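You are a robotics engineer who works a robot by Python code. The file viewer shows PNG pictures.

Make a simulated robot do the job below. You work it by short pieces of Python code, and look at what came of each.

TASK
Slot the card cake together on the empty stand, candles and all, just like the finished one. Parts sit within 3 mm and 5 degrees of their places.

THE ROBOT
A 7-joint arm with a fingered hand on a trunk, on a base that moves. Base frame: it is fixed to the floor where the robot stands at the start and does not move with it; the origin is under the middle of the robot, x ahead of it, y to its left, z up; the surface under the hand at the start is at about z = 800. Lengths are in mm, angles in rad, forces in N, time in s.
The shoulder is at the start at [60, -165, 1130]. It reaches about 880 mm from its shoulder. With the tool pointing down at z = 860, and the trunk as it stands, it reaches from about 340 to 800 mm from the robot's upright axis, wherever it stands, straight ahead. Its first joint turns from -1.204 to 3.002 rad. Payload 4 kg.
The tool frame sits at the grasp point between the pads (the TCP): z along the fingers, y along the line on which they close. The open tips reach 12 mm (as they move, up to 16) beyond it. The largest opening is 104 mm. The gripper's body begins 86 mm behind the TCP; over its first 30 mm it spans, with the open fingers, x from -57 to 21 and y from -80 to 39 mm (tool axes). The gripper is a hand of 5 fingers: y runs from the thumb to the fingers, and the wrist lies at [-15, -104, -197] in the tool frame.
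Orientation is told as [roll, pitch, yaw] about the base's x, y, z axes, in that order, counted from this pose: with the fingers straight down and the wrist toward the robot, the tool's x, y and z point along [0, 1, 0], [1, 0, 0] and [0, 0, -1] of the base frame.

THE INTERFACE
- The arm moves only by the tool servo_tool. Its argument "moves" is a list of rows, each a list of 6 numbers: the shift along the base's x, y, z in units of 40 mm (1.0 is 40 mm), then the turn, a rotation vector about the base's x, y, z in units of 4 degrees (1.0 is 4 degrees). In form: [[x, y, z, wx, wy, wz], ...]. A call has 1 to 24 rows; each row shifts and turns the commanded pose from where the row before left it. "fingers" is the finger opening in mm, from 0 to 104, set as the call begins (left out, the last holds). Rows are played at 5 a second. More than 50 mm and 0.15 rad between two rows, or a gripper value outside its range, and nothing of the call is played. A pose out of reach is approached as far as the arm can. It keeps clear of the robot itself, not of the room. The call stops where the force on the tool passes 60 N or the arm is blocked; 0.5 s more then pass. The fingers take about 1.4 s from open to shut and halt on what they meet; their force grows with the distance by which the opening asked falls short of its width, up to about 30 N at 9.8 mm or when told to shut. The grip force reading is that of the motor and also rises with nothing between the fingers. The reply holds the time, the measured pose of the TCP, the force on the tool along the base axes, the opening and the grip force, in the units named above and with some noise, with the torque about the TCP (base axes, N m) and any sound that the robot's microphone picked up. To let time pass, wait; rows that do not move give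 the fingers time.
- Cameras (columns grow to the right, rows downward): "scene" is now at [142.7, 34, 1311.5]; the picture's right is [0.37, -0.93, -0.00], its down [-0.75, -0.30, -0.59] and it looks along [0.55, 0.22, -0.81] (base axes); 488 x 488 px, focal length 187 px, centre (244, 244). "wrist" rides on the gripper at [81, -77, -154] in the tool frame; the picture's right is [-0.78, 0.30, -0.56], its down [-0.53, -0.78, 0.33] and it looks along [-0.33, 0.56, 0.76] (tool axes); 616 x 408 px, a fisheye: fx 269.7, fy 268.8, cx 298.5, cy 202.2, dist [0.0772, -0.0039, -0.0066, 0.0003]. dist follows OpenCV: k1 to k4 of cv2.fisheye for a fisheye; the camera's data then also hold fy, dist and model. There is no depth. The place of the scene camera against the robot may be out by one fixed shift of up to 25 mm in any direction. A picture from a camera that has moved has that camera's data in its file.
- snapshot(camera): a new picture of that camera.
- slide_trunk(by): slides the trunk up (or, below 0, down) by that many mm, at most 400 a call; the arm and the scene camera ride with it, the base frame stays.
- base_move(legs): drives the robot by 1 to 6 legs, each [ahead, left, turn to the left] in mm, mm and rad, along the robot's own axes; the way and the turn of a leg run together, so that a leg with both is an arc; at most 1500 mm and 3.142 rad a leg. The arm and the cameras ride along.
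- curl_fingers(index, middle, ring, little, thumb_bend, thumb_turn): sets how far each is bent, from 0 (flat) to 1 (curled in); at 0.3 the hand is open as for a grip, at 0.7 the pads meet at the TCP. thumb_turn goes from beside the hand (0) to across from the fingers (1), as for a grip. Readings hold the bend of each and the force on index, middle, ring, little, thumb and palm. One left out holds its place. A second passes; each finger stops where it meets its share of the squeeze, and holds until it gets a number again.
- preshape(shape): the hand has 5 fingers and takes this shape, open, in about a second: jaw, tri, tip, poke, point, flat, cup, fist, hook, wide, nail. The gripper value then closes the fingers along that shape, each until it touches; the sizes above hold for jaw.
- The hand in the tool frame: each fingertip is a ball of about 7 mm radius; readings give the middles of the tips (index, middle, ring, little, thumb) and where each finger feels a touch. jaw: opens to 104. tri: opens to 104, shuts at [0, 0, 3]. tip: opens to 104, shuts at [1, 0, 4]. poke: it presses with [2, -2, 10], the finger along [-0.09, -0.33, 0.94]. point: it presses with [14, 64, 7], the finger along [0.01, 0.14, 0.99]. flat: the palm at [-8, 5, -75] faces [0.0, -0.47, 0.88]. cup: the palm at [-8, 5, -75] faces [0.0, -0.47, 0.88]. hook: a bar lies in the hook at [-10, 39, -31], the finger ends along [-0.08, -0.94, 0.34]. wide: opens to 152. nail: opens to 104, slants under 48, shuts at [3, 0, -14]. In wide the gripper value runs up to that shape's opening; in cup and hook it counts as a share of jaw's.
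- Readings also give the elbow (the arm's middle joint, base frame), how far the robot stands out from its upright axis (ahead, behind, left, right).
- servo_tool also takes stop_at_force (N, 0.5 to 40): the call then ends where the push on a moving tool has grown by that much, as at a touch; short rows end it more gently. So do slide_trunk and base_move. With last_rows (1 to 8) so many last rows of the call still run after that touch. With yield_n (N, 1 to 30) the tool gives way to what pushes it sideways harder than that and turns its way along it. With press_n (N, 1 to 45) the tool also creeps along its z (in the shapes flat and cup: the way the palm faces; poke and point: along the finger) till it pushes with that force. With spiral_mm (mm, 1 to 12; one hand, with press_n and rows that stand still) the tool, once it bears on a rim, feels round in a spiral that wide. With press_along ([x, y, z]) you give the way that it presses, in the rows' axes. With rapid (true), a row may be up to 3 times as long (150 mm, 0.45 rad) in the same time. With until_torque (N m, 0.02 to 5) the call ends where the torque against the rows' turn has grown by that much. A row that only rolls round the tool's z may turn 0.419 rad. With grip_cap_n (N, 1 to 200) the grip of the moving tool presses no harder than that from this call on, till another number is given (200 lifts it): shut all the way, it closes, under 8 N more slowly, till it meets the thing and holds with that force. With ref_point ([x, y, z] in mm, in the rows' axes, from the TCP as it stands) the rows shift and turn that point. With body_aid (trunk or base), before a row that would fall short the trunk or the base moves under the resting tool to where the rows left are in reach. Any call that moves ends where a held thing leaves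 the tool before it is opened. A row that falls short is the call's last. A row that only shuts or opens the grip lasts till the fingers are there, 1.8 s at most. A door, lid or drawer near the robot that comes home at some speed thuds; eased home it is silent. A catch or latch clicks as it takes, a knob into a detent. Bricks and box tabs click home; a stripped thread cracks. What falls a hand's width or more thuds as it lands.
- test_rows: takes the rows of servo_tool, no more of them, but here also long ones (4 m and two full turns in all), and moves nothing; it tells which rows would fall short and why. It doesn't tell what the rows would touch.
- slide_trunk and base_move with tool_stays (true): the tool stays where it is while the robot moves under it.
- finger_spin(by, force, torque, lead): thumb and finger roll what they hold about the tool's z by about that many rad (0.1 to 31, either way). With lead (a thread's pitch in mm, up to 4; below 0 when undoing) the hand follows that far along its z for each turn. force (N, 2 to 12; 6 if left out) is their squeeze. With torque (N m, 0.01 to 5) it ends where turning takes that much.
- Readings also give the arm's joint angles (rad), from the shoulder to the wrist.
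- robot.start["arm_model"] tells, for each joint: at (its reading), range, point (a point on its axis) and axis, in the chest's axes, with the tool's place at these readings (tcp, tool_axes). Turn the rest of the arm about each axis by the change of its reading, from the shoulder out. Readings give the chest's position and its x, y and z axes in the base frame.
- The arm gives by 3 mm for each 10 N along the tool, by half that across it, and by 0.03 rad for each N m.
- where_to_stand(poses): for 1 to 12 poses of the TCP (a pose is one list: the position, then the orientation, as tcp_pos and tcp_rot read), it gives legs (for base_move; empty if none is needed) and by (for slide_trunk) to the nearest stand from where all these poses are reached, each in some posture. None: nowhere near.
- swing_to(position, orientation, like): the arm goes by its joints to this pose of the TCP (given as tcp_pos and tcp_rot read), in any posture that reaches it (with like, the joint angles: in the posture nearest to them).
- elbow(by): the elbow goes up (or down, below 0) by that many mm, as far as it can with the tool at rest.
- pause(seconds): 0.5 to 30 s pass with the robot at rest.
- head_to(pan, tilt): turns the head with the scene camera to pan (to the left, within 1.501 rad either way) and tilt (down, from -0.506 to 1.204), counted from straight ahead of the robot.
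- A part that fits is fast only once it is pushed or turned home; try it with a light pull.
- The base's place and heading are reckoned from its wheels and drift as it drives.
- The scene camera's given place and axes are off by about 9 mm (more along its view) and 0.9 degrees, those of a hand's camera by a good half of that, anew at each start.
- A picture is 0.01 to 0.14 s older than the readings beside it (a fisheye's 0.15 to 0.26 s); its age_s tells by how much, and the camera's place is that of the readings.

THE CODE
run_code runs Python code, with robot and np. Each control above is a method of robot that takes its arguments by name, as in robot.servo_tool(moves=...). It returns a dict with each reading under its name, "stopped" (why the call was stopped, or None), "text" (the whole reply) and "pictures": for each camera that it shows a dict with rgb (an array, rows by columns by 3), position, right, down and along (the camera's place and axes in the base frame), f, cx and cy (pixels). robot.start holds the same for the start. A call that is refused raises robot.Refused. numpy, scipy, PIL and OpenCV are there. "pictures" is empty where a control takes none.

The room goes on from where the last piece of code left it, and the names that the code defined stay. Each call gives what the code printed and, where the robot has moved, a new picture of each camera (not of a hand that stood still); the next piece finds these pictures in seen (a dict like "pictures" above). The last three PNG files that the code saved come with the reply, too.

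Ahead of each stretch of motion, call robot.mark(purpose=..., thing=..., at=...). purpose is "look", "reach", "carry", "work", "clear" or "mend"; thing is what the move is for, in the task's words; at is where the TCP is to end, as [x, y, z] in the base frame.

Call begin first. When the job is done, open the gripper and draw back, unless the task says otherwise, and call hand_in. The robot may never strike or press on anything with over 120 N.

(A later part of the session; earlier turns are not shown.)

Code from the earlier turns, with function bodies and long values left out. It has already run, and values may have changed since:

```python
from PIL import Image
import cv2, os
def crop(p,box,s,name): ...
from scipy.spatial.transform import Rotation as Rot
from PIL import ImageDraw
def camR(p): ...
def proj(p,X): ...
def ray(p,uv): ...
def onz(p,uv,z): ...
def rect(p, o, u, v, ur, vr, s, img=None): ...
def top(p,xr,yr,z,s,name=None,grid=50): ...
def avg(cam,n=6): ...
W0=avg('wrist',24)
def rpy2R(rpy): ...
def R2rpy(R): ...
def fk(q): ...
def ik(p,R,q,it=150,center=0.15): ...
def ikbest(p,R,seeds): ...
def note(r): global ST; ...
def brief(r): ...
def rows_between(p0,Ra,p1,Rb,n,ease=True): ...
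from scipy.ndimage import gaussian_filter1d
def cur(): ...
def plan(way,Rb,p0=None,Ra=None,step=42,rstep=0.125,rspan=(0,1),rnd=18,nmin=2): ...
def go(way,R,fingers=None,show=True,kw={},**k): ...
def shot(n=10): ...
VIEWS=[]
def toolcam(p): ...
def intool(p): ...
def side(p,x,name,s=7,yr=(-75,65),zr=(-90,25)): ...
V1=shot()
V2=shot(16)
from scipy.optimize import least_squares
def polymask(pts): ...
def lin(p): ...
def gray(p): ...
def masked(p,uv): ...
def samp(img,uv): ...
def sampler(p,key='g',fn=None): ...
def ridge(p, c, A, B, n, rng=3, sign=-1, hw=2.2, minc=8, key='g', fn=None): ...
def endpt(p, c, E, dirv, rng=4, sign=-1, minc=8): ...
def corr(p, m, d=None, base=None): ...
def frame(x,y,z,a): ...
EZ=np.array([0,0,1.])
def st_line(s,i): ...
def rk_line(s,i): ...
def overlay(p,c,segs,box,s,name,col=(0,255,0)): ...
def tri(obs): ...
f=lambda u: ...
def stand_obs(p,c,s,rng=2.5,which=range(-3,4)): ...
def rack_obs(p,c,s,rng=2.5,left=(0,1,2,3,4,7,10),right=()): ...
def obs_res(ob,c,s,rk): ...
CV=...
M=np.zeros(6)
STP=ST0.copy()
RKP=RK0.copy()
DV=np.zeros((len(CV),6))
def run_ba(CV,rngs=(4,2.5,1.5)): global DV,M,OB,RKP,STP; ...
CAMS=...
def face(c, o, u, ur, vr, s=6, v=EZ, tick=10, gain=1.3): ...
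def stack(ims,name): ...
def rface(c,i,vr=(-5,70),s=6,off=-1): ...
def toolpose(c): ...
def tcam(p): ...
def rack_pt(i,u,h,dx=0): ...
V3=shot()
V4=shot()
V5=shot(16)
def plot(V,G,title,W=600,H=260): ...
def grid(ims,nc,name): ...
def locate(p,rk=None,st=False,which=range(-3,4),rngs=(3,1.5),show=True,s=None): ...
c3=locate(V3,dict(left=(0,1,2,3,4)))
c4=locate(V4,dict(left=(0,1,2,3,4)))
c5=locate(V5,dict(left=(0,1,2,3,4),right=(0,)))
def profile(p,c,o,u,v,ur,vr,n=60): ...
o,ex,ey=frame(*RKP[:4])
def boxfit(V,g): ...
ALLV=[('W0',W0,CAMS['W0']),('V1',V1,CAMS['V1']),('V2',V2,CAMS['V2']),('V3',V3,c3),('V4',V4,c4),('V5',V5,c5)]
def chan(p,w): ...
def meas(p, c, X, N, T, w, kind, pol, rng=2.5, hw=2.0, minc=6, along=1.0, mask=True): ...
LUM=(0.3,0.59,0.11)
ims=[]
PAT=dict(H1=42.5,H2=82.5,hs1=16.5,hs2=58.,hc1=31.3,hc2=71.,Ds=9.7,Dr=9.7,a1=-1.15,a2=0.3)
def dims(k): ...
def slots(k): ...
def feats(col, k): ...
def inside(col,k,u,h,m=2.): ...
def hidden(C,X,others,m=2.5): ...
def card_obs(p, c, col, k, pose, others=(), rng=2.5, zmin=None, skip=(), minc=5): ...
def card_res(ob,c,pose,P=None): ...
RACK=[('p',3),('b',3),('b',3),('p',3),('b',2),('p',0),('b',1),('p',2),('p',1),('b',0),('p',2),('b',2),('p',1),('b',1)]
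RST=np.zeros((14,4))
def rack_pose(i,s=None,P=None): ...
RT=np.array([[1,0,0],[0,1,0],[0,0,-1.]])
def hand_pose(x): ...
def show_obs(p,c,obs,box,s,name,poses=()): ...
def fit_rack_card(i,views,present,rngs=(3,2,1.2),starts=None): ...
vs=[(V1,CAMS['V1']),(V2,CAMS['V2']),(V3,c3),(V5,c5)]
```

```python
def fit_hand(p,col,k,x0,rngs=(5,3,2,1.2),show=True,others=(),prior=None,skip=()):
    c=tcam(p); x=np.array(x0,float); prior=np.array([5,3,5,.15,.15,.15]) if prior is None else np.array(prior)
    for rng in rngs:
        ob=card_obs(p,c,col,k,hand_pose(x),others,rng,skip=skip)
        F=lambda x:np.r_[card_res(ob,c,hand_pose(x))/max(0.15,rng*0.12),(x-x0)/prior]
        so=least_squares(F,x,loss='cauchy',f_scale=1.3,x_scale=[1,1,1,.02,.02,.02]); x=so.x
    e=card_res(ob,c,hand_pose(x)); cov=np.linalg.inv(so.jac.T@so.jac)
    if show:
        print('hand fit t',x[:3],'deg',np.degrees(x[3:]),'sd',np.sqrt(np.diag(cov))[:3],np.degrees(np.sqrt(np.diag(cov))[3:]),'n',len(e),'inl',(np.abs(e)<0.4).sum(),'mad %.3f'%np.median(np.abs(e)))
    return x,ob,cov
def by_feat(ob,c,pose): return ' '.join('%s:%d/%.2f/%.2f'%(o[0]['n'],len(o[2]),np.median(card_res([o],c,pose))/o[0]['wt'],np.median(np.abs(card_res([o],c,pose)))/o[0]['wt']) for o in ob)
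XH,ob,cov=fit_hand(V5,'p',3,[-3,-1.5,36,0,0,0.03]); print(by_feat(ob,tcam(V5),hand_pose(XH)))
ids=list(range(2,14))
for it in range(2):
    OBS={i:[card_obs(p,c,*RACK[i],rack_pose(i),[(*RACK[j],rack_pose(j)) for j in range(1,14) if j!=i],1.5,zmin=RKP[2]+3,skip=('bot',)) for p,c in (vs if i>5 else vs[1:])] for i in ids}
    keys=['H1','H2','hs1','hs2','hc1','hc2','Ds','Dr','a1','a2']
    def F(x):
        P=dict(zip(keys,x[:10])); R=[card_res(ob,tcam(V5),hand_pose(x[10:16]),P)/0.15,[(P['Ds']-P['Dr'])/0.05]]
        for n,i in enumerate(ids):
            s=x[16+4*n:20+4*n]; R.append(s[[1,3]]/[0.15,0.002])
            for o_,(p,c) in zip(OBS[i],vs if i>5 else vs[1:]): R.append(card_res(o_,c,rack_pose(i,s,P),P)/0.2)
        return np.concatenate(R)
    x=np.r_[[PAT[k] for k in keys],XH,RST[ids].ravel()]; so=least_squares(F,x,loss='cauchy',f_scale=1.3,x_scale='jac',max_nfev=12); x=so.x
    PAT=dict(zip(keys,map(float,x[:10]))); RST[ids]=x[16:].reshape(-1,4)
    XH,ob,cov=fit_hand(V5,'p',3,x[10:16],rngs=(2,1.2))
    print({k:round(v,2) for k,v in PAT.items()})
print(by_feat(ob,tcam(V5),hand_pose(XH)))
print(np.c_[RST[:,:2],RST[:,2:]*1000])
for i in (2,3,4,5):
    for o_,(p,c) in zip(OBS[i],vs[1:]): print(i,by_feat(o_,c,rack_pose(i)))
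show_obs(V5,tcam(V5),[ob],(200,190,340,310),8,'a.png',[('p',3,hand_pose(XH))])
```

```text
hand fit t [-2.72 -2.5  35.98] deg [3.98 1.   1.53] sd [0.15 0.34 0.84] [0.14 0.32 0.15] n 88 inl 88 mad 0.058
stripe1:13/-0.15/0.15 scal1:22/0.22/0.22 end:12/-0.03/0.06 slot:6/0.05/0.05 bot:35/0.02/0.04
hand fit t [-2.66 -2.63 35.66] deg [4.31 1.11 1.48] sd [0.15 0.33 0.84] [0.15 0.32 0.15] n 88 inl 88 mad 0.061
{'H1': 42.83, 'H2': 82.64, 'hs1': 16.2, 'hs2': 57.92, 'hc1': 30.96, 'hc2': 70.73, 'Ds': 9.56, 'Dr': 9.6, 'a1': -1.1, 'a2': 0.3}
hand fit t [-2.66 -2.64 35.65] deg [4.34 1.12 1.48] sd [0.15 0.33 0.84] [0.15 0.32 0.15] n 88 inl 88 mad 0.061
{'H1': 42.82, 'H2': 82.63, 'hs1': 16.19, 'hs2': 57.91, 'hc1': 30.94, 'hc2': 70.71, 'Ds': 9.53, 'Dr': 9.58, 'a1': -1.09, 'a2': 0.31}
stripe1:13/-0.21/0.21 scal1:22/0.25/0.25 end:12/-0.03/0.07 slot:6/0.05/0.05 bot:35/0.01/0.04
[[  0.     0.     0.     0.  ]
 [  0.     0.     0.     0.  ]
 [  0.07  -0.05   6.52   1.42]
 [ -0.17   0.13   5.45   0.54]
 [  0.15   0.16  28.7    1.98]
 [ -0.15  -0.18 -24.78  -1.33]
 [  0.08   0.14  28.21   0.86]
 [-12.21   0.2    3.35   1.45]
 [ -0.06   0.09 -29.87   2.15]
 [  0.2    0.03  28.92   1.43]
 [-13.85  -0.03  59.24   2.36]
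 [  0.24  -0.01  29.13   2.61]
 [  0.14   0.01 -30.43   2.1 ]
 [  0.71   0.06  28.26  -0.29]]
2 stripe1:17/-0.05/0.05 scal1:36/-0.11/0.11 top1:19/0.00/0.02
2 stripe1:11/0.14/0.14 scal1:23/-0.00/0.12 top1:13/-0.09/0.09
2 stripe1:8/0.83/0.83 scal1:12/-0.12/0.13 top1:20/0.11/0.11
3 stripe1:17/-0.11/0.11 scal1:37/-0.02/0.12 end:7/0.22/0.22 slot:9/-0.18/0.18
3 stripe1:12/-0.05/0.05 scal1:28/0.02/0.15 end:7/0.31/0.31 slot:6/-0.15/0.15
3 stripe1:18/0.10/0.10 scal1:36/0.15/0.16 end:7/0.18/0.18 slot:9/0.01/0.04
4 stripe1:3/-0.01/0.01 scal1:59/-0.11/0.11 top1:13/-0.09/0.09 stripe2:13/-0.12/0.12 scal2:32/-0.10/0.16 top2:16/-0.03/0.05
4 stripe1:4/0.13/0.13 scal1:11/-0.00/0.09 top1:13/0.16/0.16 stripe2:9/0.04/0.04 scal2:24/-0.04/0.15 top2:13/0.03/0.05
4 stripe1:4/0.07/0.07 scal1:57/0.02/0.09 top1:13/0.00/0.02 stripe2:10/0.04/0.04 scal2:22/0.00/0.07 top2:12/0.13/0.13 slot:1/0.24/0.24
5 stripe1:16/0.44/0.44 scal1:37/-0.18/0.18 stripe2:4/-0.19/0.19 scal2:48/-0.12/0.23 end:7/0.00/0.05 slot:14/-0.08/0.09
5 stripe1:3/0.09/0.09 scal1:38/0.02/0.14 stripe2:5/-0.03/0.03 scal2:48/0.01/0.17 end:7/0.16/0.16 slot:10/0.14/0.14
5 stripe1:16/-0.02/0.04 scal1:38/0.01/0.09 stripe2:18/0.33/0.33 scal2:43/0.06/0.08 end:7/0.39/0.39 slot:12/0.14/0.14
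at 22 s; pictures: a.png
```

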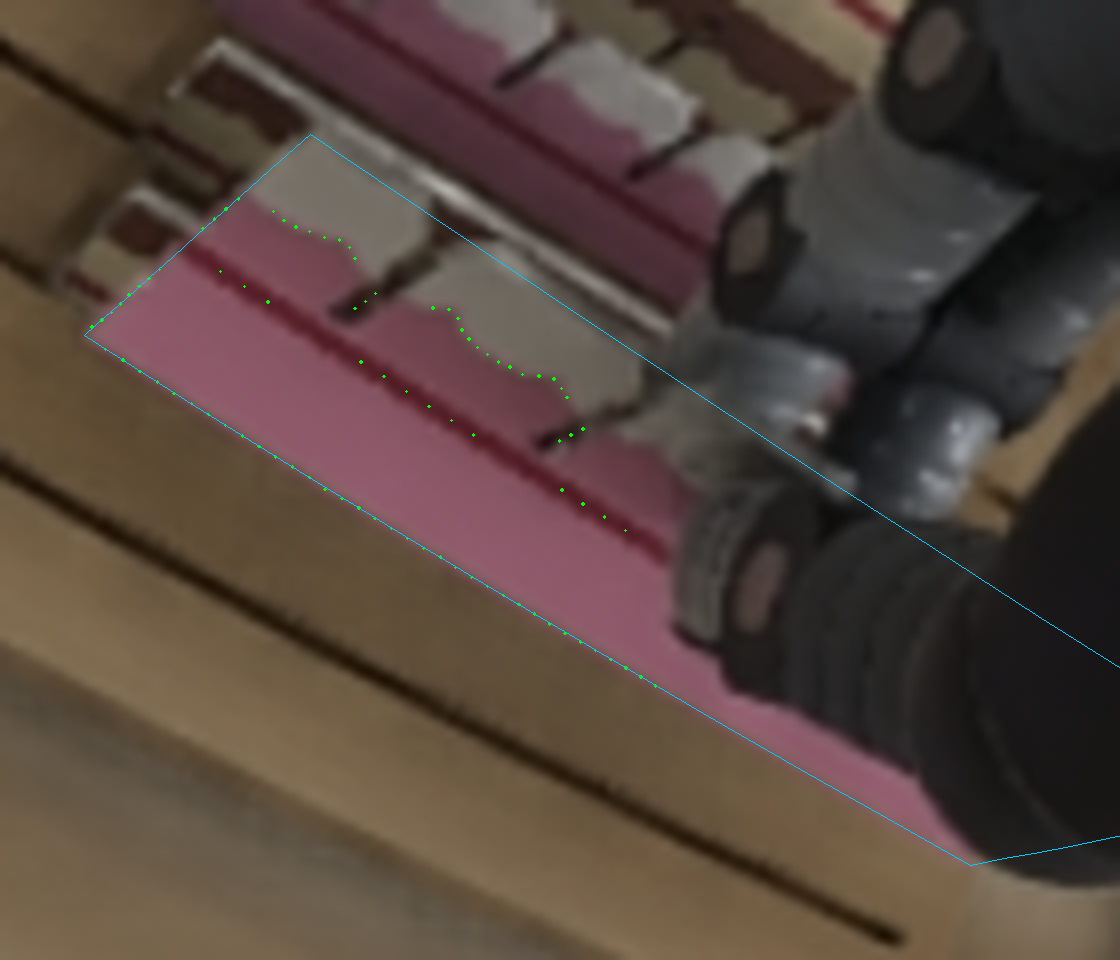

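```python
hp=[(283,258),(283.5,268),(289,272),(290.5,276.5),(297.5,278),(306,282),(314.5,287),(318,293),(323,298),(331,300.7),(342,300.7),(400,291),(420,345),(450,372),(450,408),(616,408),(616,243),(530,243),(470,190),(405,149),(368,150),(365,156),(315,184),(310,197),(298,208),(289,215),(288,226),(281,234),(284,248)]
HM=cv2.dilate(polymask(np.round(hp)).astype(np.uint8),np.ones((5,5),np.uint8))>0
XH,ob,cov=fit_hand(V5,'p',3,XH,rngs=(2,1.2))
def stand_frame(): return frame(*STP[:4])
def pink_target(j,du=0,dw=0,dh=0,roll=0,L=None):
    # roll>0: left end low; dh is the lowest corner's height over its seat
    o,ex,ey=stand_frame(); L=dims(abs(j))[0]
    R=Rot.from_rotvec(-ex*roll).as_matrix()@np.array([ey,ex,EZ]).T; sg=1 if roll>=0 else -1
    corner=o+ex*(STP[4]*j+dw)+ey*(sg*L+du)+EZ*(dh-PAT['Ds'])
    return corner-R@np.array([sg*L,0,-PAT['Ds']]),R
def tool_for(pose,x):
    t,R=pose; th,Rh=hand_pose(x); Rt=R@Rh.T; return t-Rt@th,Rt
def card_world(c,x):
    p,R=toolpose(c); th,Rh=hand_pose(x); return p+R@th,R@Rh
pt,Rt=tool_for(pink_target(3,-1,0,PAT['Ds']+7,np.radians(1.2)),XH); print(pt,R2rpy(Rt),np.linalg.det(Rt))
p_,R_=toolpose(c5)
way=[[335,145,968],[540,250,975],pt+[-5,-10,45],pt]
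rows=plan(way,Rt,p0=p_,Ra=R_); print(len(rows),robot.test_rows(moves=rows)['text'])
robot.mark(purpose='carry',thing='first low pink card',at=list(map(float,pt)))
r=go(way,Rt,p0=p_,Ra=R_); print(r['joint angles'],r['fingertips'])
V6=shot(16); XH,ob,cov=fit_hand(V6,'p',3,XH)
show_obs(V6,tcam(V6),[ob],(150,170,370,390),5,'a.png',[('p',3,hand_pose(XH))])
```

```text
hand fit t [-2.64 -2.66 35.56] deg [4.34 1.11 1.45] sd [0.15 0.33 0.84] [0.15 0.32 0.14] n 108 inl 107 mad 0.066
[701.76 453.35 873.58] [-0.04 -0.07  0.01] 1.0000000000000002
17 every row is in reach
fingertips at the last pose, as now bent (base frame): [[708.0, 463.0, 870.0], [707.0, 445.0, 871.0], [692.0, 432.0, 939.0], [692.0, 421.0, 945.0], [695.0, 454.0, 870.0]]
t 26.2 stop None p [702.5, 455.4, 873.9] rot [-0.041, -0.077, 0.007] F [0.0, -1.1, -0.8] T [-0.01, -0.04, -0.02] w 0.1 g 12.9 ff [4.9, 5.9, 0.0, 0.0, 10.8, 0.0]
[1.393, 0.454, -1.689, 1.417, -2.417, 1.051, -1.909] [[9.2, 5.7, 4.1], [-8.9, 4.8, 4.5], [-24.6, -4.3, -64.9], [-37.1, -5.3, -70.0], [0.0, -6.2, 3.0]]
hand fit t [-3.   -2.84 36.06] deg [5.06 1.36 1.67] sd [0.15 0.35 0.88] [0.17 0.32 0.15] n 111 inl 110 mad 0.064
at 26 s; pictures: scene, wrist, a.png
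```

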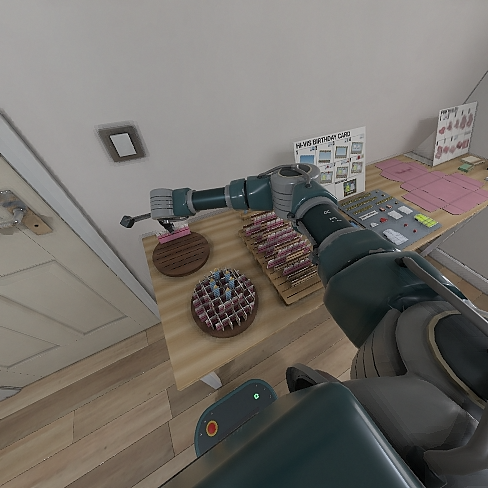

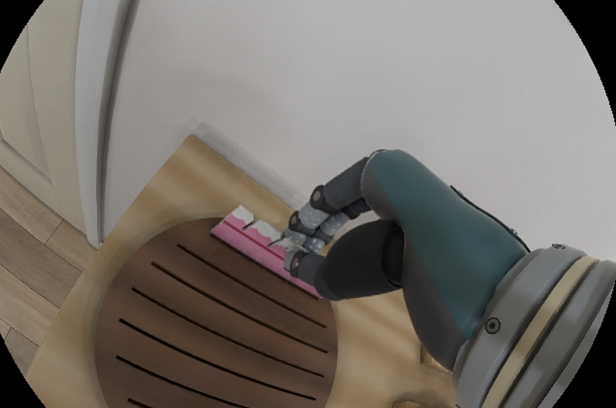

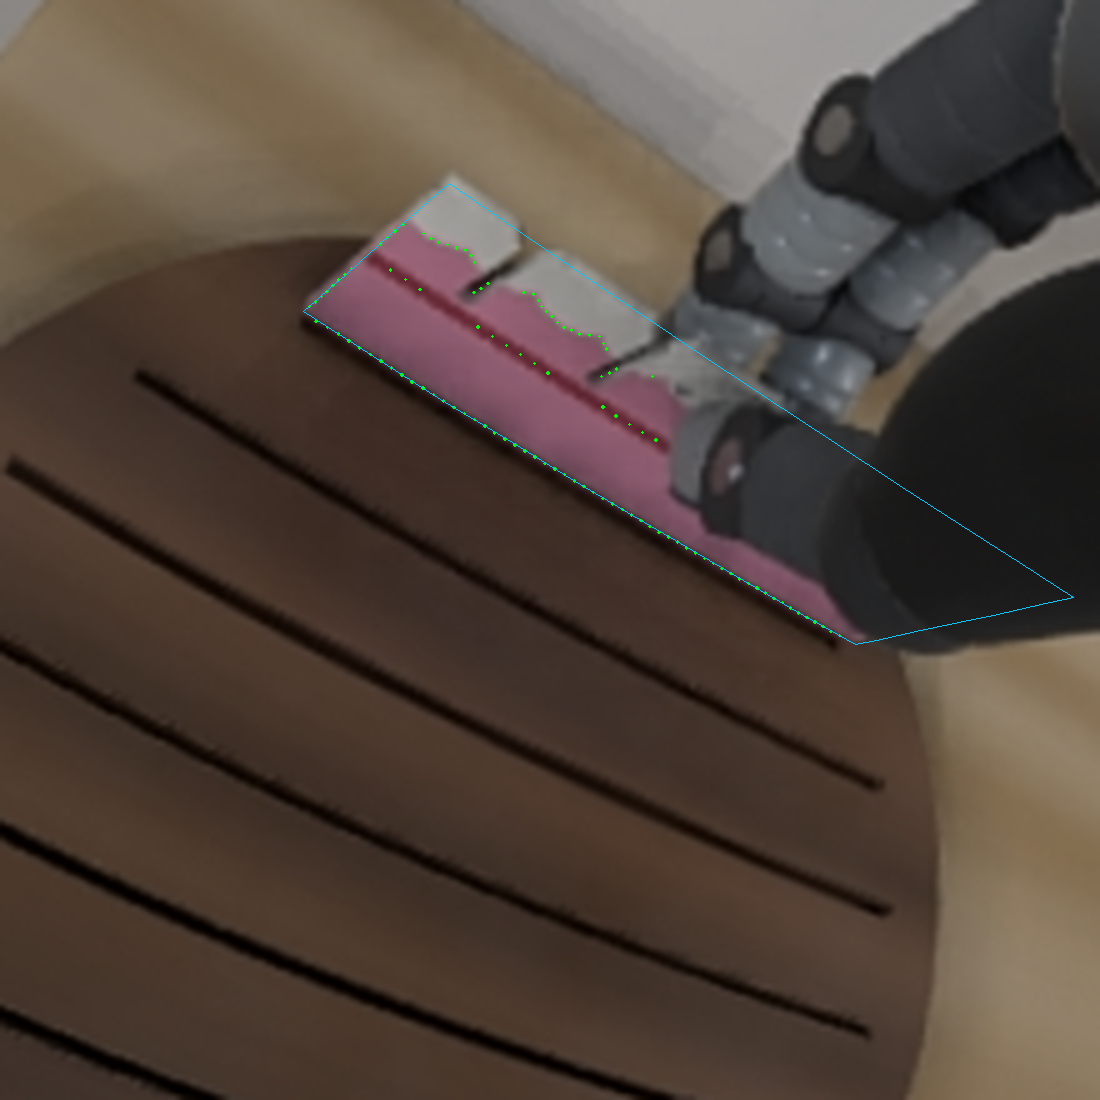

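```python
_so=stand_obs
def stand_obs(p,c,s,rng=2.5,which=range(-3,4)):
    if 'which' in p: which=[w for w in which if w in p['which']]
    ob=_so(p,c,s,rng,which)
    if ob and p.get('occ'):
        X=np.array([(lambda A,B:A+(B-A)*o[2])(*st_line(s,o[1])) for o in ob]); h=hidden(c['position'],X,p['occ'],6); ob=[o for o,b in zip(ob,h) if not b]
    return ob
V6['which']=range(-3,3)
CV=CV[:6]+[(V3,dict(left=(0,1,2,3,4)),0,0),(V5,dict(left=(0,1,2,3,4),right=(0,)),0,0),(V6,None,1,0)]
DV=np.vstack([DV[:6],np.zeros((3,6))]); run_ba(CV)
def report(c,x,j):
    t,R=card_world(c,x); o,ex,ey=stand_frame(); L=dims(abs(j))[0]; B=np.array([ey,ex,EZ]); g=o+ex*STP[4]*j
    Lc=B@(t+R@[L,0,-PAT['Ds']]-g)-[L,0,0]; Rc=B@(t+R@[-L,0,-PAT['Ds']]-g)+[L,0,0]
    print('left corner (u,w,h)',Lc,' right corner',Rc,' lean deg %.2f'%np.degrees(R[:,2]@ex)); return Lc,Rc
c6=locate(V6,st=True); XH,ob,cov=fit_hand(V6,'p',3,XH); report(c6,XH,3)
```

```text
M [-0.0018  0.0033 -0.0039  0.8501 -0.8625 -0.1989] 
 sd [0.0013 0.0014 0.0014 2.5292 2.5573 2.4118]
stand [636.8199 450.2983 821.0414  -0.0213  21.9385 176.1221 170.9188 152.8484 116.871 ] 
 sd [2.5509 2.6042 2.5711 0.0015 0.0374 0.3945 0.3289 0.3167 0.3034]
rack [296.6536 132.9732 820.7778  -0.0453  23.8663 180.938 ] 
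 sd [2.5637 2.6003 2.5846 0.0015 0.0494 0.4542]
0 117 rms 0.07 [-0.0007 -0.0005  0.0013 -0.4922  0.7146 -0.6216]
1 94 rms 0.08 [ 0.0006 -0.      0.0025 -1.6016 -1.3969  0.512 ]
2 56 rms 0.11 [ 0.0001 -0.0002  0.0006  0.4249  0.2557  0.1058]
3 84 rms 0.09 [-0.002   0.0011  0.0018  0.5672 -0.6832 -0.535 ]
4 107 rms 0.08 [ 0.0006 -0.0018 -0.0014 -0.0197  0.0316  0.8091]
5 18 rms 0.09 [-0.0001  0.0011 -0.0001 -0.2352  0.7345 -0.9728]
6 18 rms 0.08 [-0.     -0.     -0.0005  0.1778 -0.3356 -0.0126]
7 22 rms 0.07 [-0.0002 -0.0002  0.0005 -0.0628 -0.1216  0.2548]
8 56 rms 0.10 [ 0.0019  0.0003 -0.0003 -0.3189  0.4428  0.2476]
locate n 56 rms 0.09 d [ 2.46  0.3  -0.24] [-0.33  0.42  0.29]
hand fit t [-3.17 -2.59 35.36] deg [5.14 1.46 1.87] sd [0.15 0.35 0.89] [0.17 0.32 0.15] n 111 inl 110 mad 0.064
left corner (u,w,h) [ 1.82 -0.02  5.59]  right corner [ 1.83 -0.46  6.97]  lean deg 0.71
at 26 s; pictures: none, as the robot has not moved
```

```python
def run_ba(CV,rngs=(2.5,1.5)):
    global M,STP,RKP,DV,OB
    Ls=np.array([2*dims(k)[0]+0.6 for k in range(4)])
    for rng in rngs:
        OB=[]
        for j,(p,rk,st,mv) in enumerate(CV):
            c=corr(p,M,DV[j]); OB.append((stand_obs(p,c,STP,rng) if st else [])+(rack_obs(p,c,RKP,rng,**rk) if rk else []))
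        def F(x):
            m,s,rk,dv=x[:6],x[6:15],x[15:21],x[21:].reshape(-1,6); R=[m[:3]/0.006,m[3:]/1.0,[(s[4]-22)/0.003,(rk[4]-24)/0.02],(s[5:]-Ls)/0.2]
            for j,(p,_,_,mv) in enumerate(CV):
                R.append(obs_res(OB[j],corr(p,m,dv[j]),s,rk)/0.2); R.append(dv[j]/([0.0015,0.0015,0.006,4,4,0.7] if mv else [0.0015]*3+[0.6]*3))
            return np.concatenate(R)
        x0=np.r_[M,STP,RKP,DV.ravel()]; x0[10]=22; x0[19]=24; so=least_squares(F,x0,loss='soft_l1',f_scale=2.5,x_scale='jac',max_nfev=25); x=so.x
        M,STP,RKP,DV=x[:6],x[6:15],x[15:21],x[21:].reshape(-1,6)
    with np.printoptions(precision=4):
        print('M',M); print('stand',STP,Ls); print('rack',RKP)
        for j,(p,*_) in enumerate(CV):
            e=obs_res(OB[j],corr(p,M,DV[j]),STP,RKP); print(j,len(e),'rms %.2f'%np.sqrt(np.mean(e**2)),DV[j])
run_ba(CV)
c6=locate(V6,st=True); XH,ob,cov=fit_hand(V6,'p',3,XH); report(c6,XH,3)
c4=locate(V4,dict(left=(0,1,2,3,4))); p4,R4=toolpose(c4); print('card origin in tool at the pick',R4.T@(rack_pt(0,0,0)-p4))
def steps(poses,x,p0,Ra,ns):
    rows=[]
    for pose,n in zip(poses,ns):
        p1,Rb=tool_for(pose,x); rows+=rows_between(p0,Ra,p1,Rb,n,False); p0,Ra=p1,Rb
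    return [list(map(float,r)) for r in rows]
def do(rows,**k):
    r=note(robot.servo_tool(moves=rows,**k)); brief(r)
    if 'mean force' in r: print('mean force',r['mean force'])
    return r
Z=[[0.]*6]
p_,R_=toolpose(c6); A=pink_target(3,-1.2,-0.8,PAT['Ds']+1.8,np.radians(2))
r=do(steps([A],XH,p_,R_,[3])+Z*2)
V7=shot(16); V7['which']=range(-3,3); c7=locate(V7,st=True); XH,ob,cov=fit_hand(V7,'p',3,XH); report(c7,XH,3)
show_obs(V7,tcam(V7),[ob],(190,190,340,320),7,'a.png')
```

```text
M [-0.003   0.0028 -0.0035  0.1872 -0.0823  0.1331]
stand [637.1503 450.7186 819.8433  -0.0205  21.9995 176.5494 171.1455 153.0527 117.0463] [176.6    171.0113 153.0205 117.0131]
rack [296.2308 132.3745 818.7542  -0.0446  23.9825 181.7874]
0 116 rms 0.07 [-0.0009 -0.0002  0.0013 -0.1784  0.5636 -0.1537]
1 94 rms 0.08 [ 0.0004 -0.0005  0.0019 -1.647  -0.8858  0.5202]
2 56 rms 0.11 [ 0.0001 -0.0003  0.0007  0.2959  1.0231  0.2222]
3 84 rms 0.08 [-0.0013  0.0006  0.002   0.8359 -0.398  -0.477 ]
4 107 rms 0.08 [ 0.0005 -0.0015 -0.0015  0.2963 -0.1463  1.005 ]
5 18 rms 0.09 [-0.0003  0.0012 -0.0001 -0.6032  0.4928 -1.2928]
6 18 rms 0.08 [-0.0002  0.0002 -0.0005 -0.183  -0.5617 -0.3896]
7 22 rms 0.07 [-0.0003  0.      0.0004 -0.4838 -0.3081  0.169 ]
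8 56 rms 0.10 [ 0.0024  0.0002 -0.0003  0.2171  1.0757  0.4064]
locate n 56 rms 0.10 d [ 3.83  0.26 -0.09] [0.22 1.02 0.45]
hand fit t [-3.17 -2.94 36.16] deg [5.05 1.45 1.83] sd [0.15 0.35 0.88] [0.16 0.32 0.15] n 110 inl 110 mad 0.061
left corner (u,w,h) [ 1.98 -0.28  6.18]  right corner [ 1.99 -0.7   7.44]  lean deg 0.62
locate n 18 rms 0.10 d [ 0.04 -0.22 -0.79] [-0.03 -0.52  0.33]
card origin in tool at the pick [-3.53 -1.   36.77]
t 27.3 stop None p [700.5, 454.6, 872.5] rot [-0.07, -0.083, 0.009] F [-0.2, 0.0, -0.6] T [-0.02, 0.0, 0.02] w 0.1 g 11.6 ff [4.9, 5.9, 0.0, 0.1, 10.8, 0.1]
mean force [0.01, -0.24, -0.26]
locate n 58 rms 0.12 d [4.03 0.46 0.9 ] [-0.96  0.49 -0.98]
hand fit t [-3.21 -2.86 35.99] deg [4.89 1.35 1.79] sd [0.16 0.35 0.88] [0.16 0.35 0.15] n 109 inl 109 mad 0.054
left corner (u,w,h) [-2.47 -2.18  3.61]  right corner [-2.37 -2.54  8.43]  lean deg 0.04
at 27 s; pictures: scene, wrist, a.png
```

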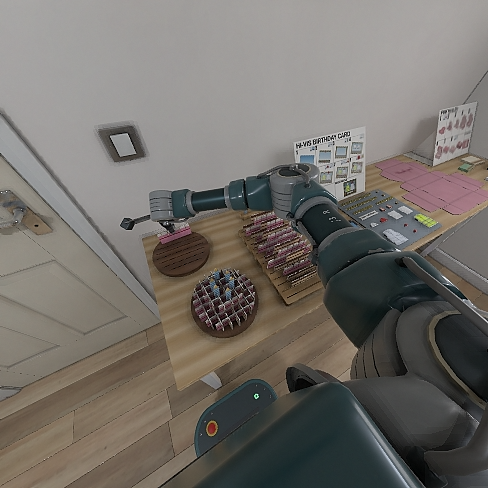

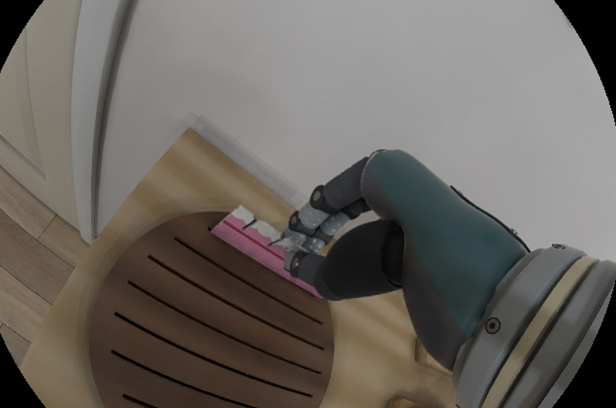

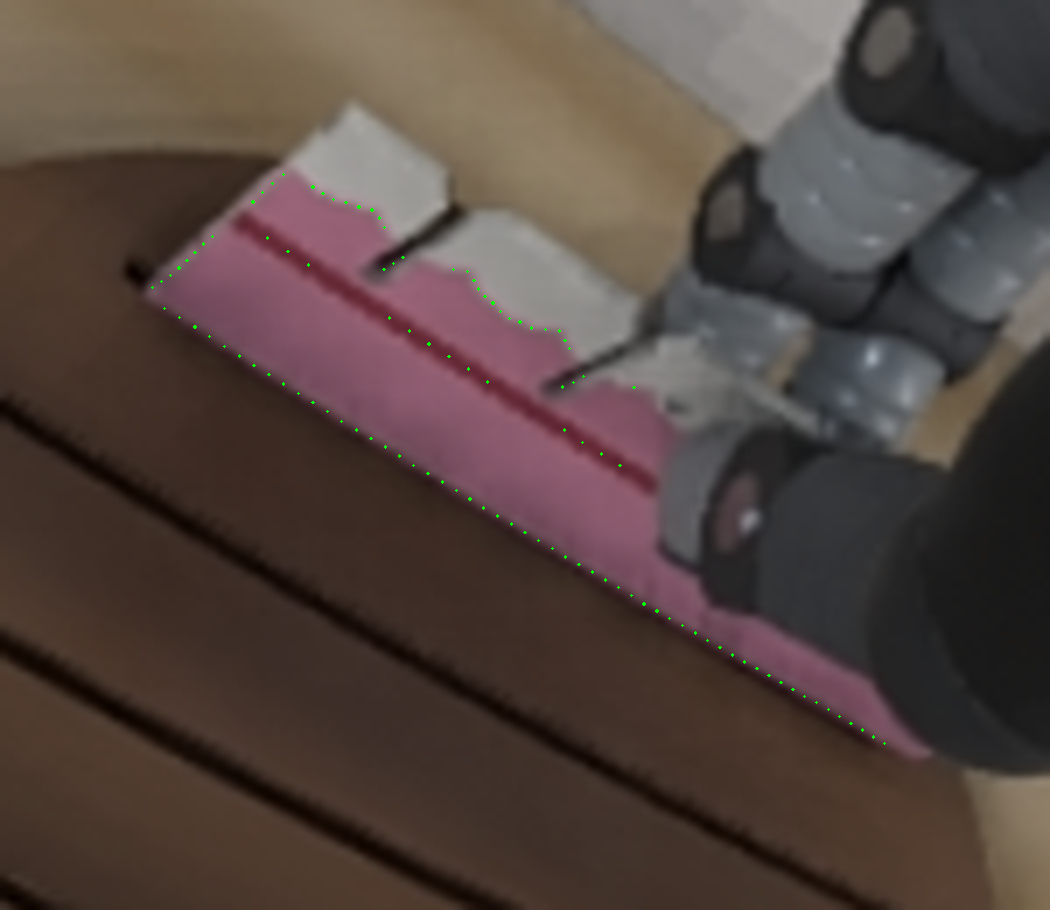

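```python
p6,R6=toolpose(c6); p7,R7=toolpose(c7); pA,RA=tool_for(A,XH)
print('cmd delta',pA-p6,Rot.from_matrix(RA@R6.T).as_rotvec()*1000)
print('vision delta',p7-p6,Rot.from_matrix(R7@R6.T).as_rotvec()*1000)
a,Ra_=toolpose(corr(V6,M)); b,Rb_=toolpose(corr(V7,M)); print('camera data delta',b-a,Rot.from_matrix(Rb_@Ra_.T).as_rotvec()*1000)
print('reading delta',np.array(V7['st']['tcp_pos'])-V6['st']['tcp_pos'])
for v in (V6,V7): print(v['st']['joint angles'],v['st']['chest position'],v['st']['trunk travel left (down, up)'],v['st']['chest axes'],v['age_s'])
print(pt,p6,p7,pA)
r=note(robot.pause(seconds=0.5)); brief(r); print(r['joint angles'],r['chest position'])
V8=shot(16); V8['which']=range(-3,3); c8=locate(V8,st=True); XH,ob,cov=fit_hand(V8,'p',3,XH); report(c8,XH,3); print(toolpose(corr(V8,M))[0],toolpose(c8)[0])
```

```text
cmd delta [-0.83 -2.06 -3.26] [-22.52  -7.45   3.12]
vision delta [-2.37 -2.99 -1.11] [-29.05  -6.77   0.03]
camera data delta [-1.19 -2.45  0.32] [-29.25  -6.96  -0.94]
reading delta [-2.  -0.8 -1.4]
[1.393, 0.454, -1.689, 1.417, -2.417, 1.051, -1.909] [27.2, 498.1, 1194.1] [-694.0, 216.0] [[1.0, -0.006, -0.0033], [0.006, 1.0, 0.0019], [0.0033, -0.0019, 1.0]] 0.182
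[1.395, 0.45, -1.7, 1.422, -2.436, 1.068, -1.906] [27.2, 498.2, 1194.1] [-688.0, 222.0] [[1.0, -0.0059, -0.0033], [0.0059, 1.0, 0.0019], [0.0033, -0.0019, 1.0]] 0.183
[701.76 453.35 873.58] [702.92 455.97 872.32] [700.56 452.98 871.2 ] [702.1  453.91 869.05]
t 27.8 stop None p [700.6, 454.7, 872.6] rot [-0.07, -0.083, 0.009] F [-0.5, 0.6, -0.4] T [0.0, -0.01, -0.01] w 0.1 g 12.9 ff [4.9, 6.2, 0.1, 0.0, 10.9, 0.0]
[1.395, 0.45, -1.7, 1.422, -2.436, 1.068, -1.906] [27.2, 498.2, 1194.1]
locate n 58 rms 0.11 d [1.52 0.78 0.64] [-0.93  0.45 -0.93]
hand fit t [-3.16 -2.84 36.05] deg [4.9  1.44 1.75] sd [0.16 0.35 0.87] [0.17 0.33 0.15] n 108 inl 108 mad 0.064
left corner (u,w,h) [-2.43 -2.15  3.68]  right corner [-2.33 -2.42  8.59]  lean deg 0.05
[701.55 452.62 872.29] [700.62 453.07 871.36]
at 28 s; pictures: scene, wrist
```

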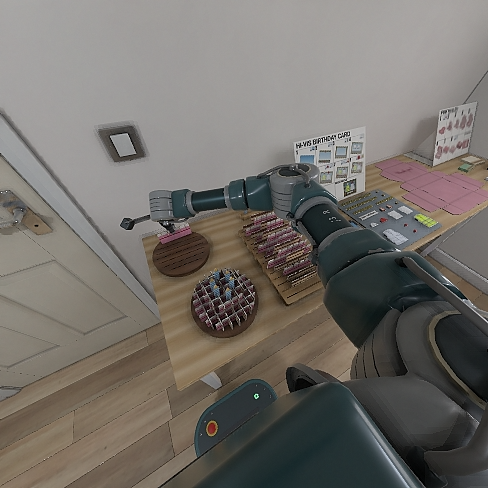

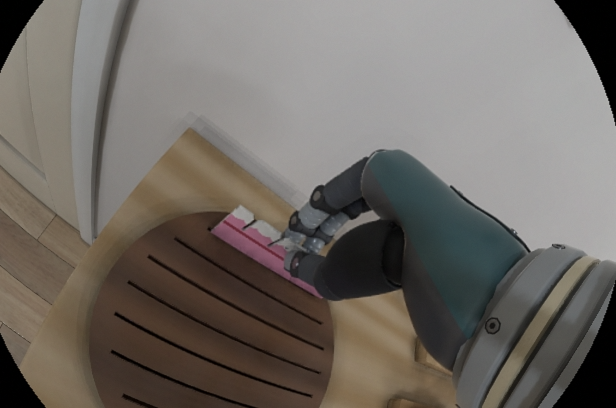

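```python
def sv(u,w,h):
    o,ex,ey=stand_frame(); return ey*u+ex*w+EZ*h
def shift(d,n=1): return [list(map(float,np.r_[np.array(d)/40/n,0,0,0]))]*n
def look_pink(j,k,which,show=True):
    global XH,CC,VV
    VV=shot(12); VV['which']=which; CC=locate(VV,st=True,show=show); XH,ob,cov=fit_hand(VV,'p',k,XH,rngs=(3,2,1.2),show=show); VV['ob']=ob
    return report(CC,XH,j)
pa,Ra_=toolpose(c8); ra=np.array(ST['tcp_pos']); ca=toolpose(corr(V8,M))[0]
d=sv(1.2,1.4,-1.6); r=do(shift(d)+Z*2); look_pink(3,3,range(-3,3)); pb,Rb_=toolpose(CC)
print('cmd',d,'vision',pb-pa,Rot.from_matrix(Rb_@Ra_.T).as_rotvec()*1000,'reading',np.array(ST['tcp_pos'])-ra,'camdata',toolpose(corr(VV,M))[0]-ca)
print(r['joint angles'],r['chest position'],r['trunk travel left (down, up)'])
```

```text
t 28.5 stop None p [702.4, 453.2, 869.2] rot [-0.067, -0.084, 0.01] F [0.7, 0.0, 0.0] T [-0.02, -0.03, 0.0] w 0.1 g 11.8 ff [4.7, 6.3, 0.0, 0.0, 11.1, 0.1]
mean force [0.02, 0.05, 0.29]
locate n 56 rms 0.11 d [4.28 0.29 1.96] [-0.37  0.81 -0.39]
hand fit t [-3.66 -3.27 35.74] deg [5.22 0.87 1.87] sd [0.16 0.36 0.91] [0.16 0.33 0.15] n 108 inl 108 mad 0.071
left corner (u,w,h) [-2.89 -0.77  0.87]  right corner [-2.75 -1.29  6.49]  lean deg 0.33
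cmd [ 1.42  1.17 -1.6 ] vision [ 1.72 -0.07 -2.74] [ 3.8  -0.68  0.49] reading [ 1.8 -1.5 -3.4] camdata [ 1.15 -0.43 -3.28]
[1.391, 0.445, -1.702, 1.412, -2.436, 1.061, -1.908] [27.2, 498.2, 1194.1] [-688.0, 222.0]
at 29 s; pictures: scene, wrist
```

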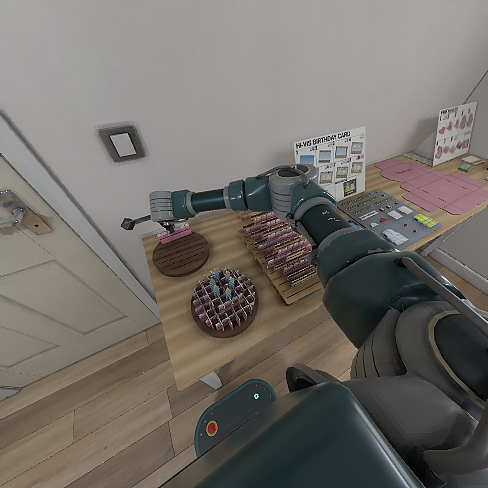

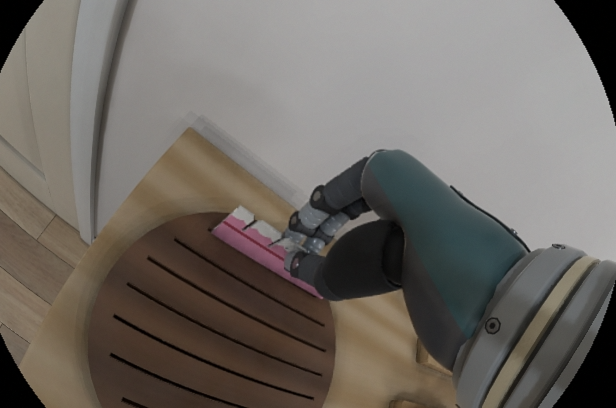

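```python
def jog(d,n=1,j=3,k=3,which=range(-3,3),**kw):
    pa,Ra_=toolpose(CC); ra=np.array(ST['tcp_pos']); qa=np.array(ST['joint angles'])
    r=do(shift(d,n)+Z*2,**kw); out=look_pink(j,k,which); pb,Rb_=toolpose(CC)
    print('cmd',d,'vision',pb-pa,Rot.from_matrix(Rb_@Ra_.T).as_rotvec()*1000,'reading',np.array(ST['tcp_pos'])-ra,'dq',(np.array(r['joint angles'])-qa)*1000)
    return out
jog(sv(1.2,1.4,-1.6)*0.65)
show_obs(VV,tcam(VV),[],(190,190,340,320),7,'a.png')
```

```text
t 29.2 stop None p [703.5, 453.5, 867.9] rot [-0.067, -0.084, 0.01] F [-0.7, -1.0, 0.5] T [0.02, 0.02, 0.01] w 0.1 g 11.9 ff [4.4, 6.4, 0.0, 0.0, 11.1, 0.1]
mean force [-0.01, 0.25, 0.16]
locate n 56 rms 0.13 d [1.6  0.58 0.04] [-0.19 -1.45 -0.74]
hand fit t [-3.59 -3.71 36.28] deg [6.45 1.24 1.58] sd [0.17 0.34 0.87] [0.17 0.36 0.17] n 110 inl 109 mad 0.089
left corner (u,w,h) [-2.72 -0.47 -0.16]  right corner [-2.61 -0.36  4.93]  lean deg 1.62
cmd [ 0.93  0.76 -1.04] vision [ 1.26  0.12 -0.73] [-1.36  1.    0.18] reading [ 1.1  0.3 -1.3] dq [-2. -2.  0. -7.  1. -3. -3.]
at 29 s; pictures: scene, wrist, a.png
```

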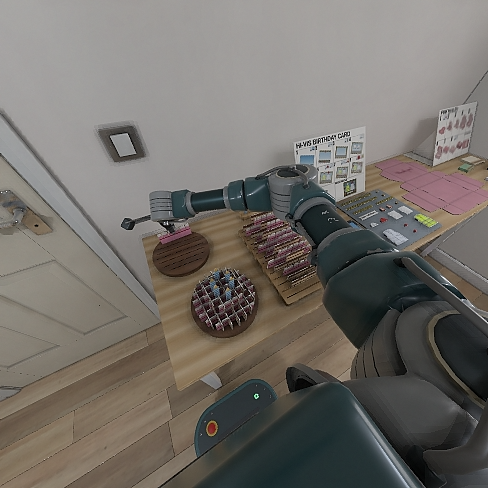

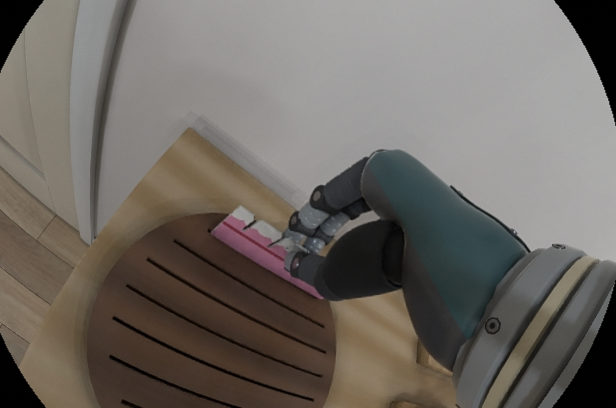

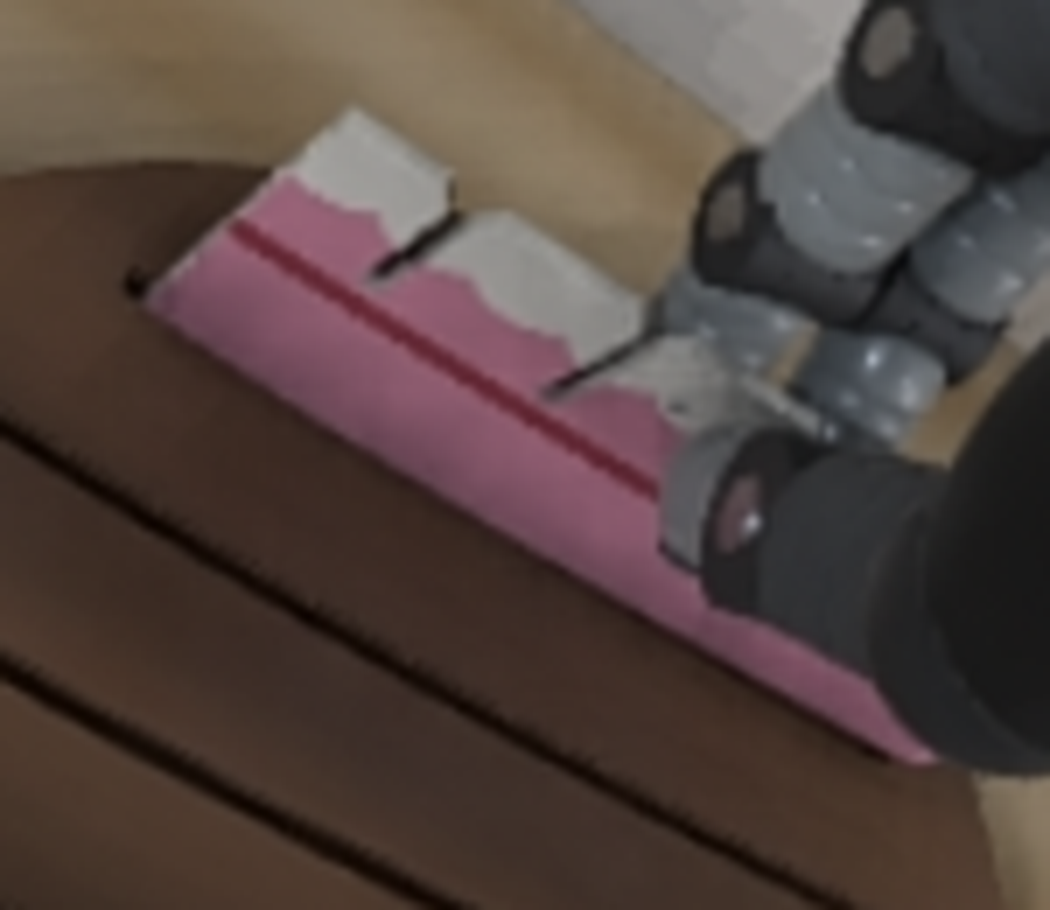

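```python
jog(sv(1.0,1.6,-0.5),n=2)
show_obs(VV,tcam(VV),[],(190,190,340,320),7,'a.png')
```

```text
t 30.1 stop None p [705.3, 454.1, 868.5] rot [-0.071, -0.085, 0.011] F [-0.6, 1.1, -0.4] T [0.03, 0.03, -0.03] w 0.1 g 12.4 ff [4.4, 6.6, 0.1, 0.0, 11.2, 0.0]
mean force [-0.01, -0.17, -0.14]
locate n 55 rms 0.12 d [4.28 0.59 0.64] [-0.81 -0.87 -0.2 ]
hand fit t [-3.93 -4.6  36.12] deg [7.83 0.62 1.59] sd [0.15 0.32 0.82] [0.17 0.32 0.16] n 111 inl 105 mad 0.078
left corner (u,w,h) [-2.31 -0.34 -1.05]  right corner [-2.15 -0.28  5.1 ]  lean deg 2.97
cmd [ 1.62  0.97 -0.5 ] vision [ 1.22  0.77 -0.47] [ 2.11 -0.43  0.27] reading [1.8 0.6 0.6] dq [  0.  -7.   2. -12.   2.  -4.  -4.]
at 30 s; pictures: scene, wrist, a.png
```

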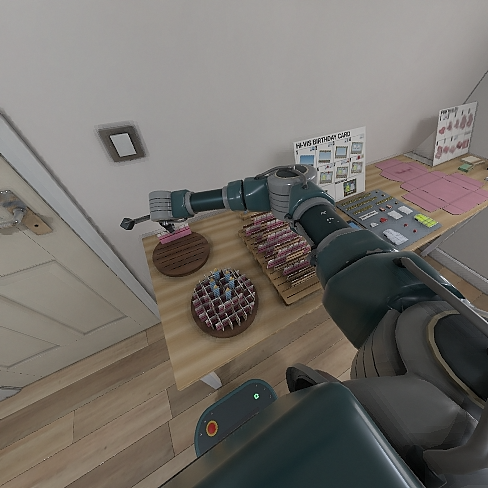

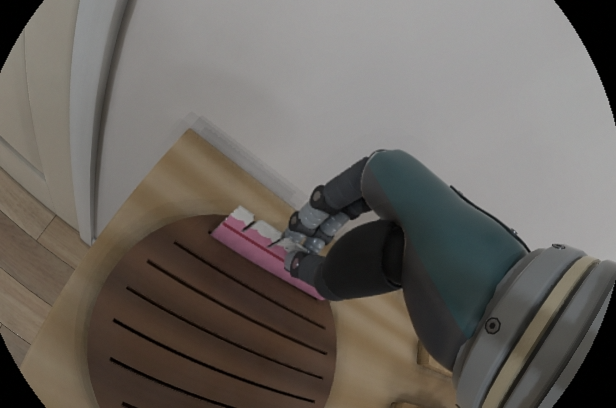

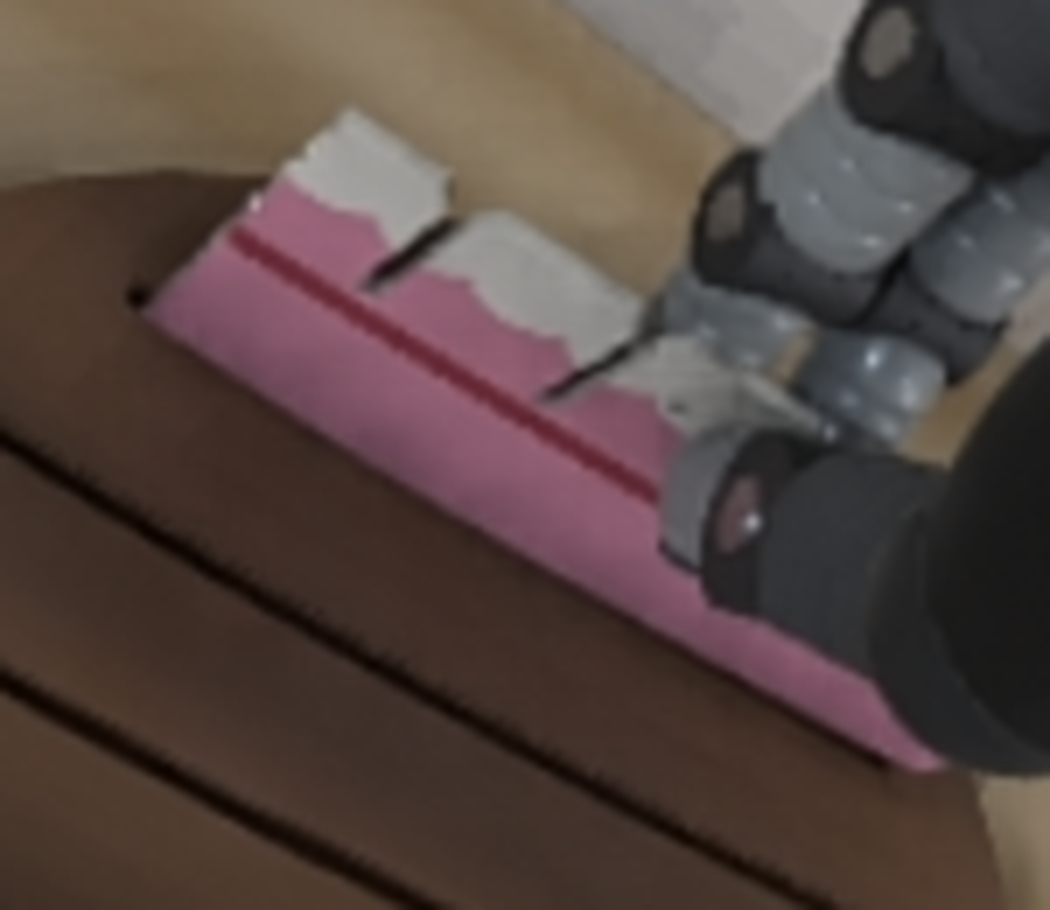

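```python
def corner_view(v,c,j,side=1,s=30,half=(14,7)):
    o,ex,ey=stand_frame(); L=dims(abs(j))[0]; g=o+ex*STP[4]*j+ey*side*L
    ur=(-half[0]*0.45,half[0]*1.3) if side>0 else (-half[0]*1.3,half[0]*0.45)
    im=Image.fromarray(np.clip(rect(c,g,-ey,ex,ur,(-half[1],half[1]),s,img=v['f32'])*1.7,0,255).astype(np.uint8)); d=ImageDraw.Draw(im)
    for w in (-1.3,1.3): d.line([(0,(half[1]-w)*s),(im.width,(half[1]-w)*s)],fill=(0,255,0))
    x=(-side*0.3-ur[0])*s; d.line([(x,(half[1]-1.3)*s),(x,(half[1]+1.3)*s)],fill=(0,255,0)); return im
ims=[]
for v in VIEWS[-3:]:
    c=locate(v,st=True,show=False); ims+=[corner_view(v,c,3,s=24),corner_view(v,c,3,-1,s=24)]
ims+=[corner_view(v,c,2,s=24),corner_view(v,c,2,-1,s=24)]
grid(ims,2,'a.png')
print(by_feat(VV['ob'],tcam(VV),hand_pose(XH)))
b=[o for o in VV['ob'] if o[0]['n']=='bot'][0]; print(card_res([b],tcam(VV),hand_pose(XH)))
```

```text
stripe1:13/-0.19/0.19 scal1:23/0.15/0.15 end:12/0.00/0.06 slot:6/0.01/0.05 bot:57/0.01/0.10
[-0.42 -0.17 -0.04 -0.02  0.01  0.03  0.03  0.04 -0.   -0.03 -0.06 -0.15 -0.09  0.01 -0.03 -0.07  0.03  0.1   0.03 -0.1  -0.08  0.01  0.01 -0.02  0.05  0.04
  0.02 -0.01  0.12  0.18  0.18  0.17  0.12  0.14  0.12  0.22  0.33  0.21  0.15  0.19  0.25  0.23  0.31  0.07  0.06  0.04  0.01 -0.09 -0.22 -0.19 -0.32 -0.34
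 -0.47 -0.45 -0.58 -0.59 -0.7 ]
at 30 s; pictures: a.png
```

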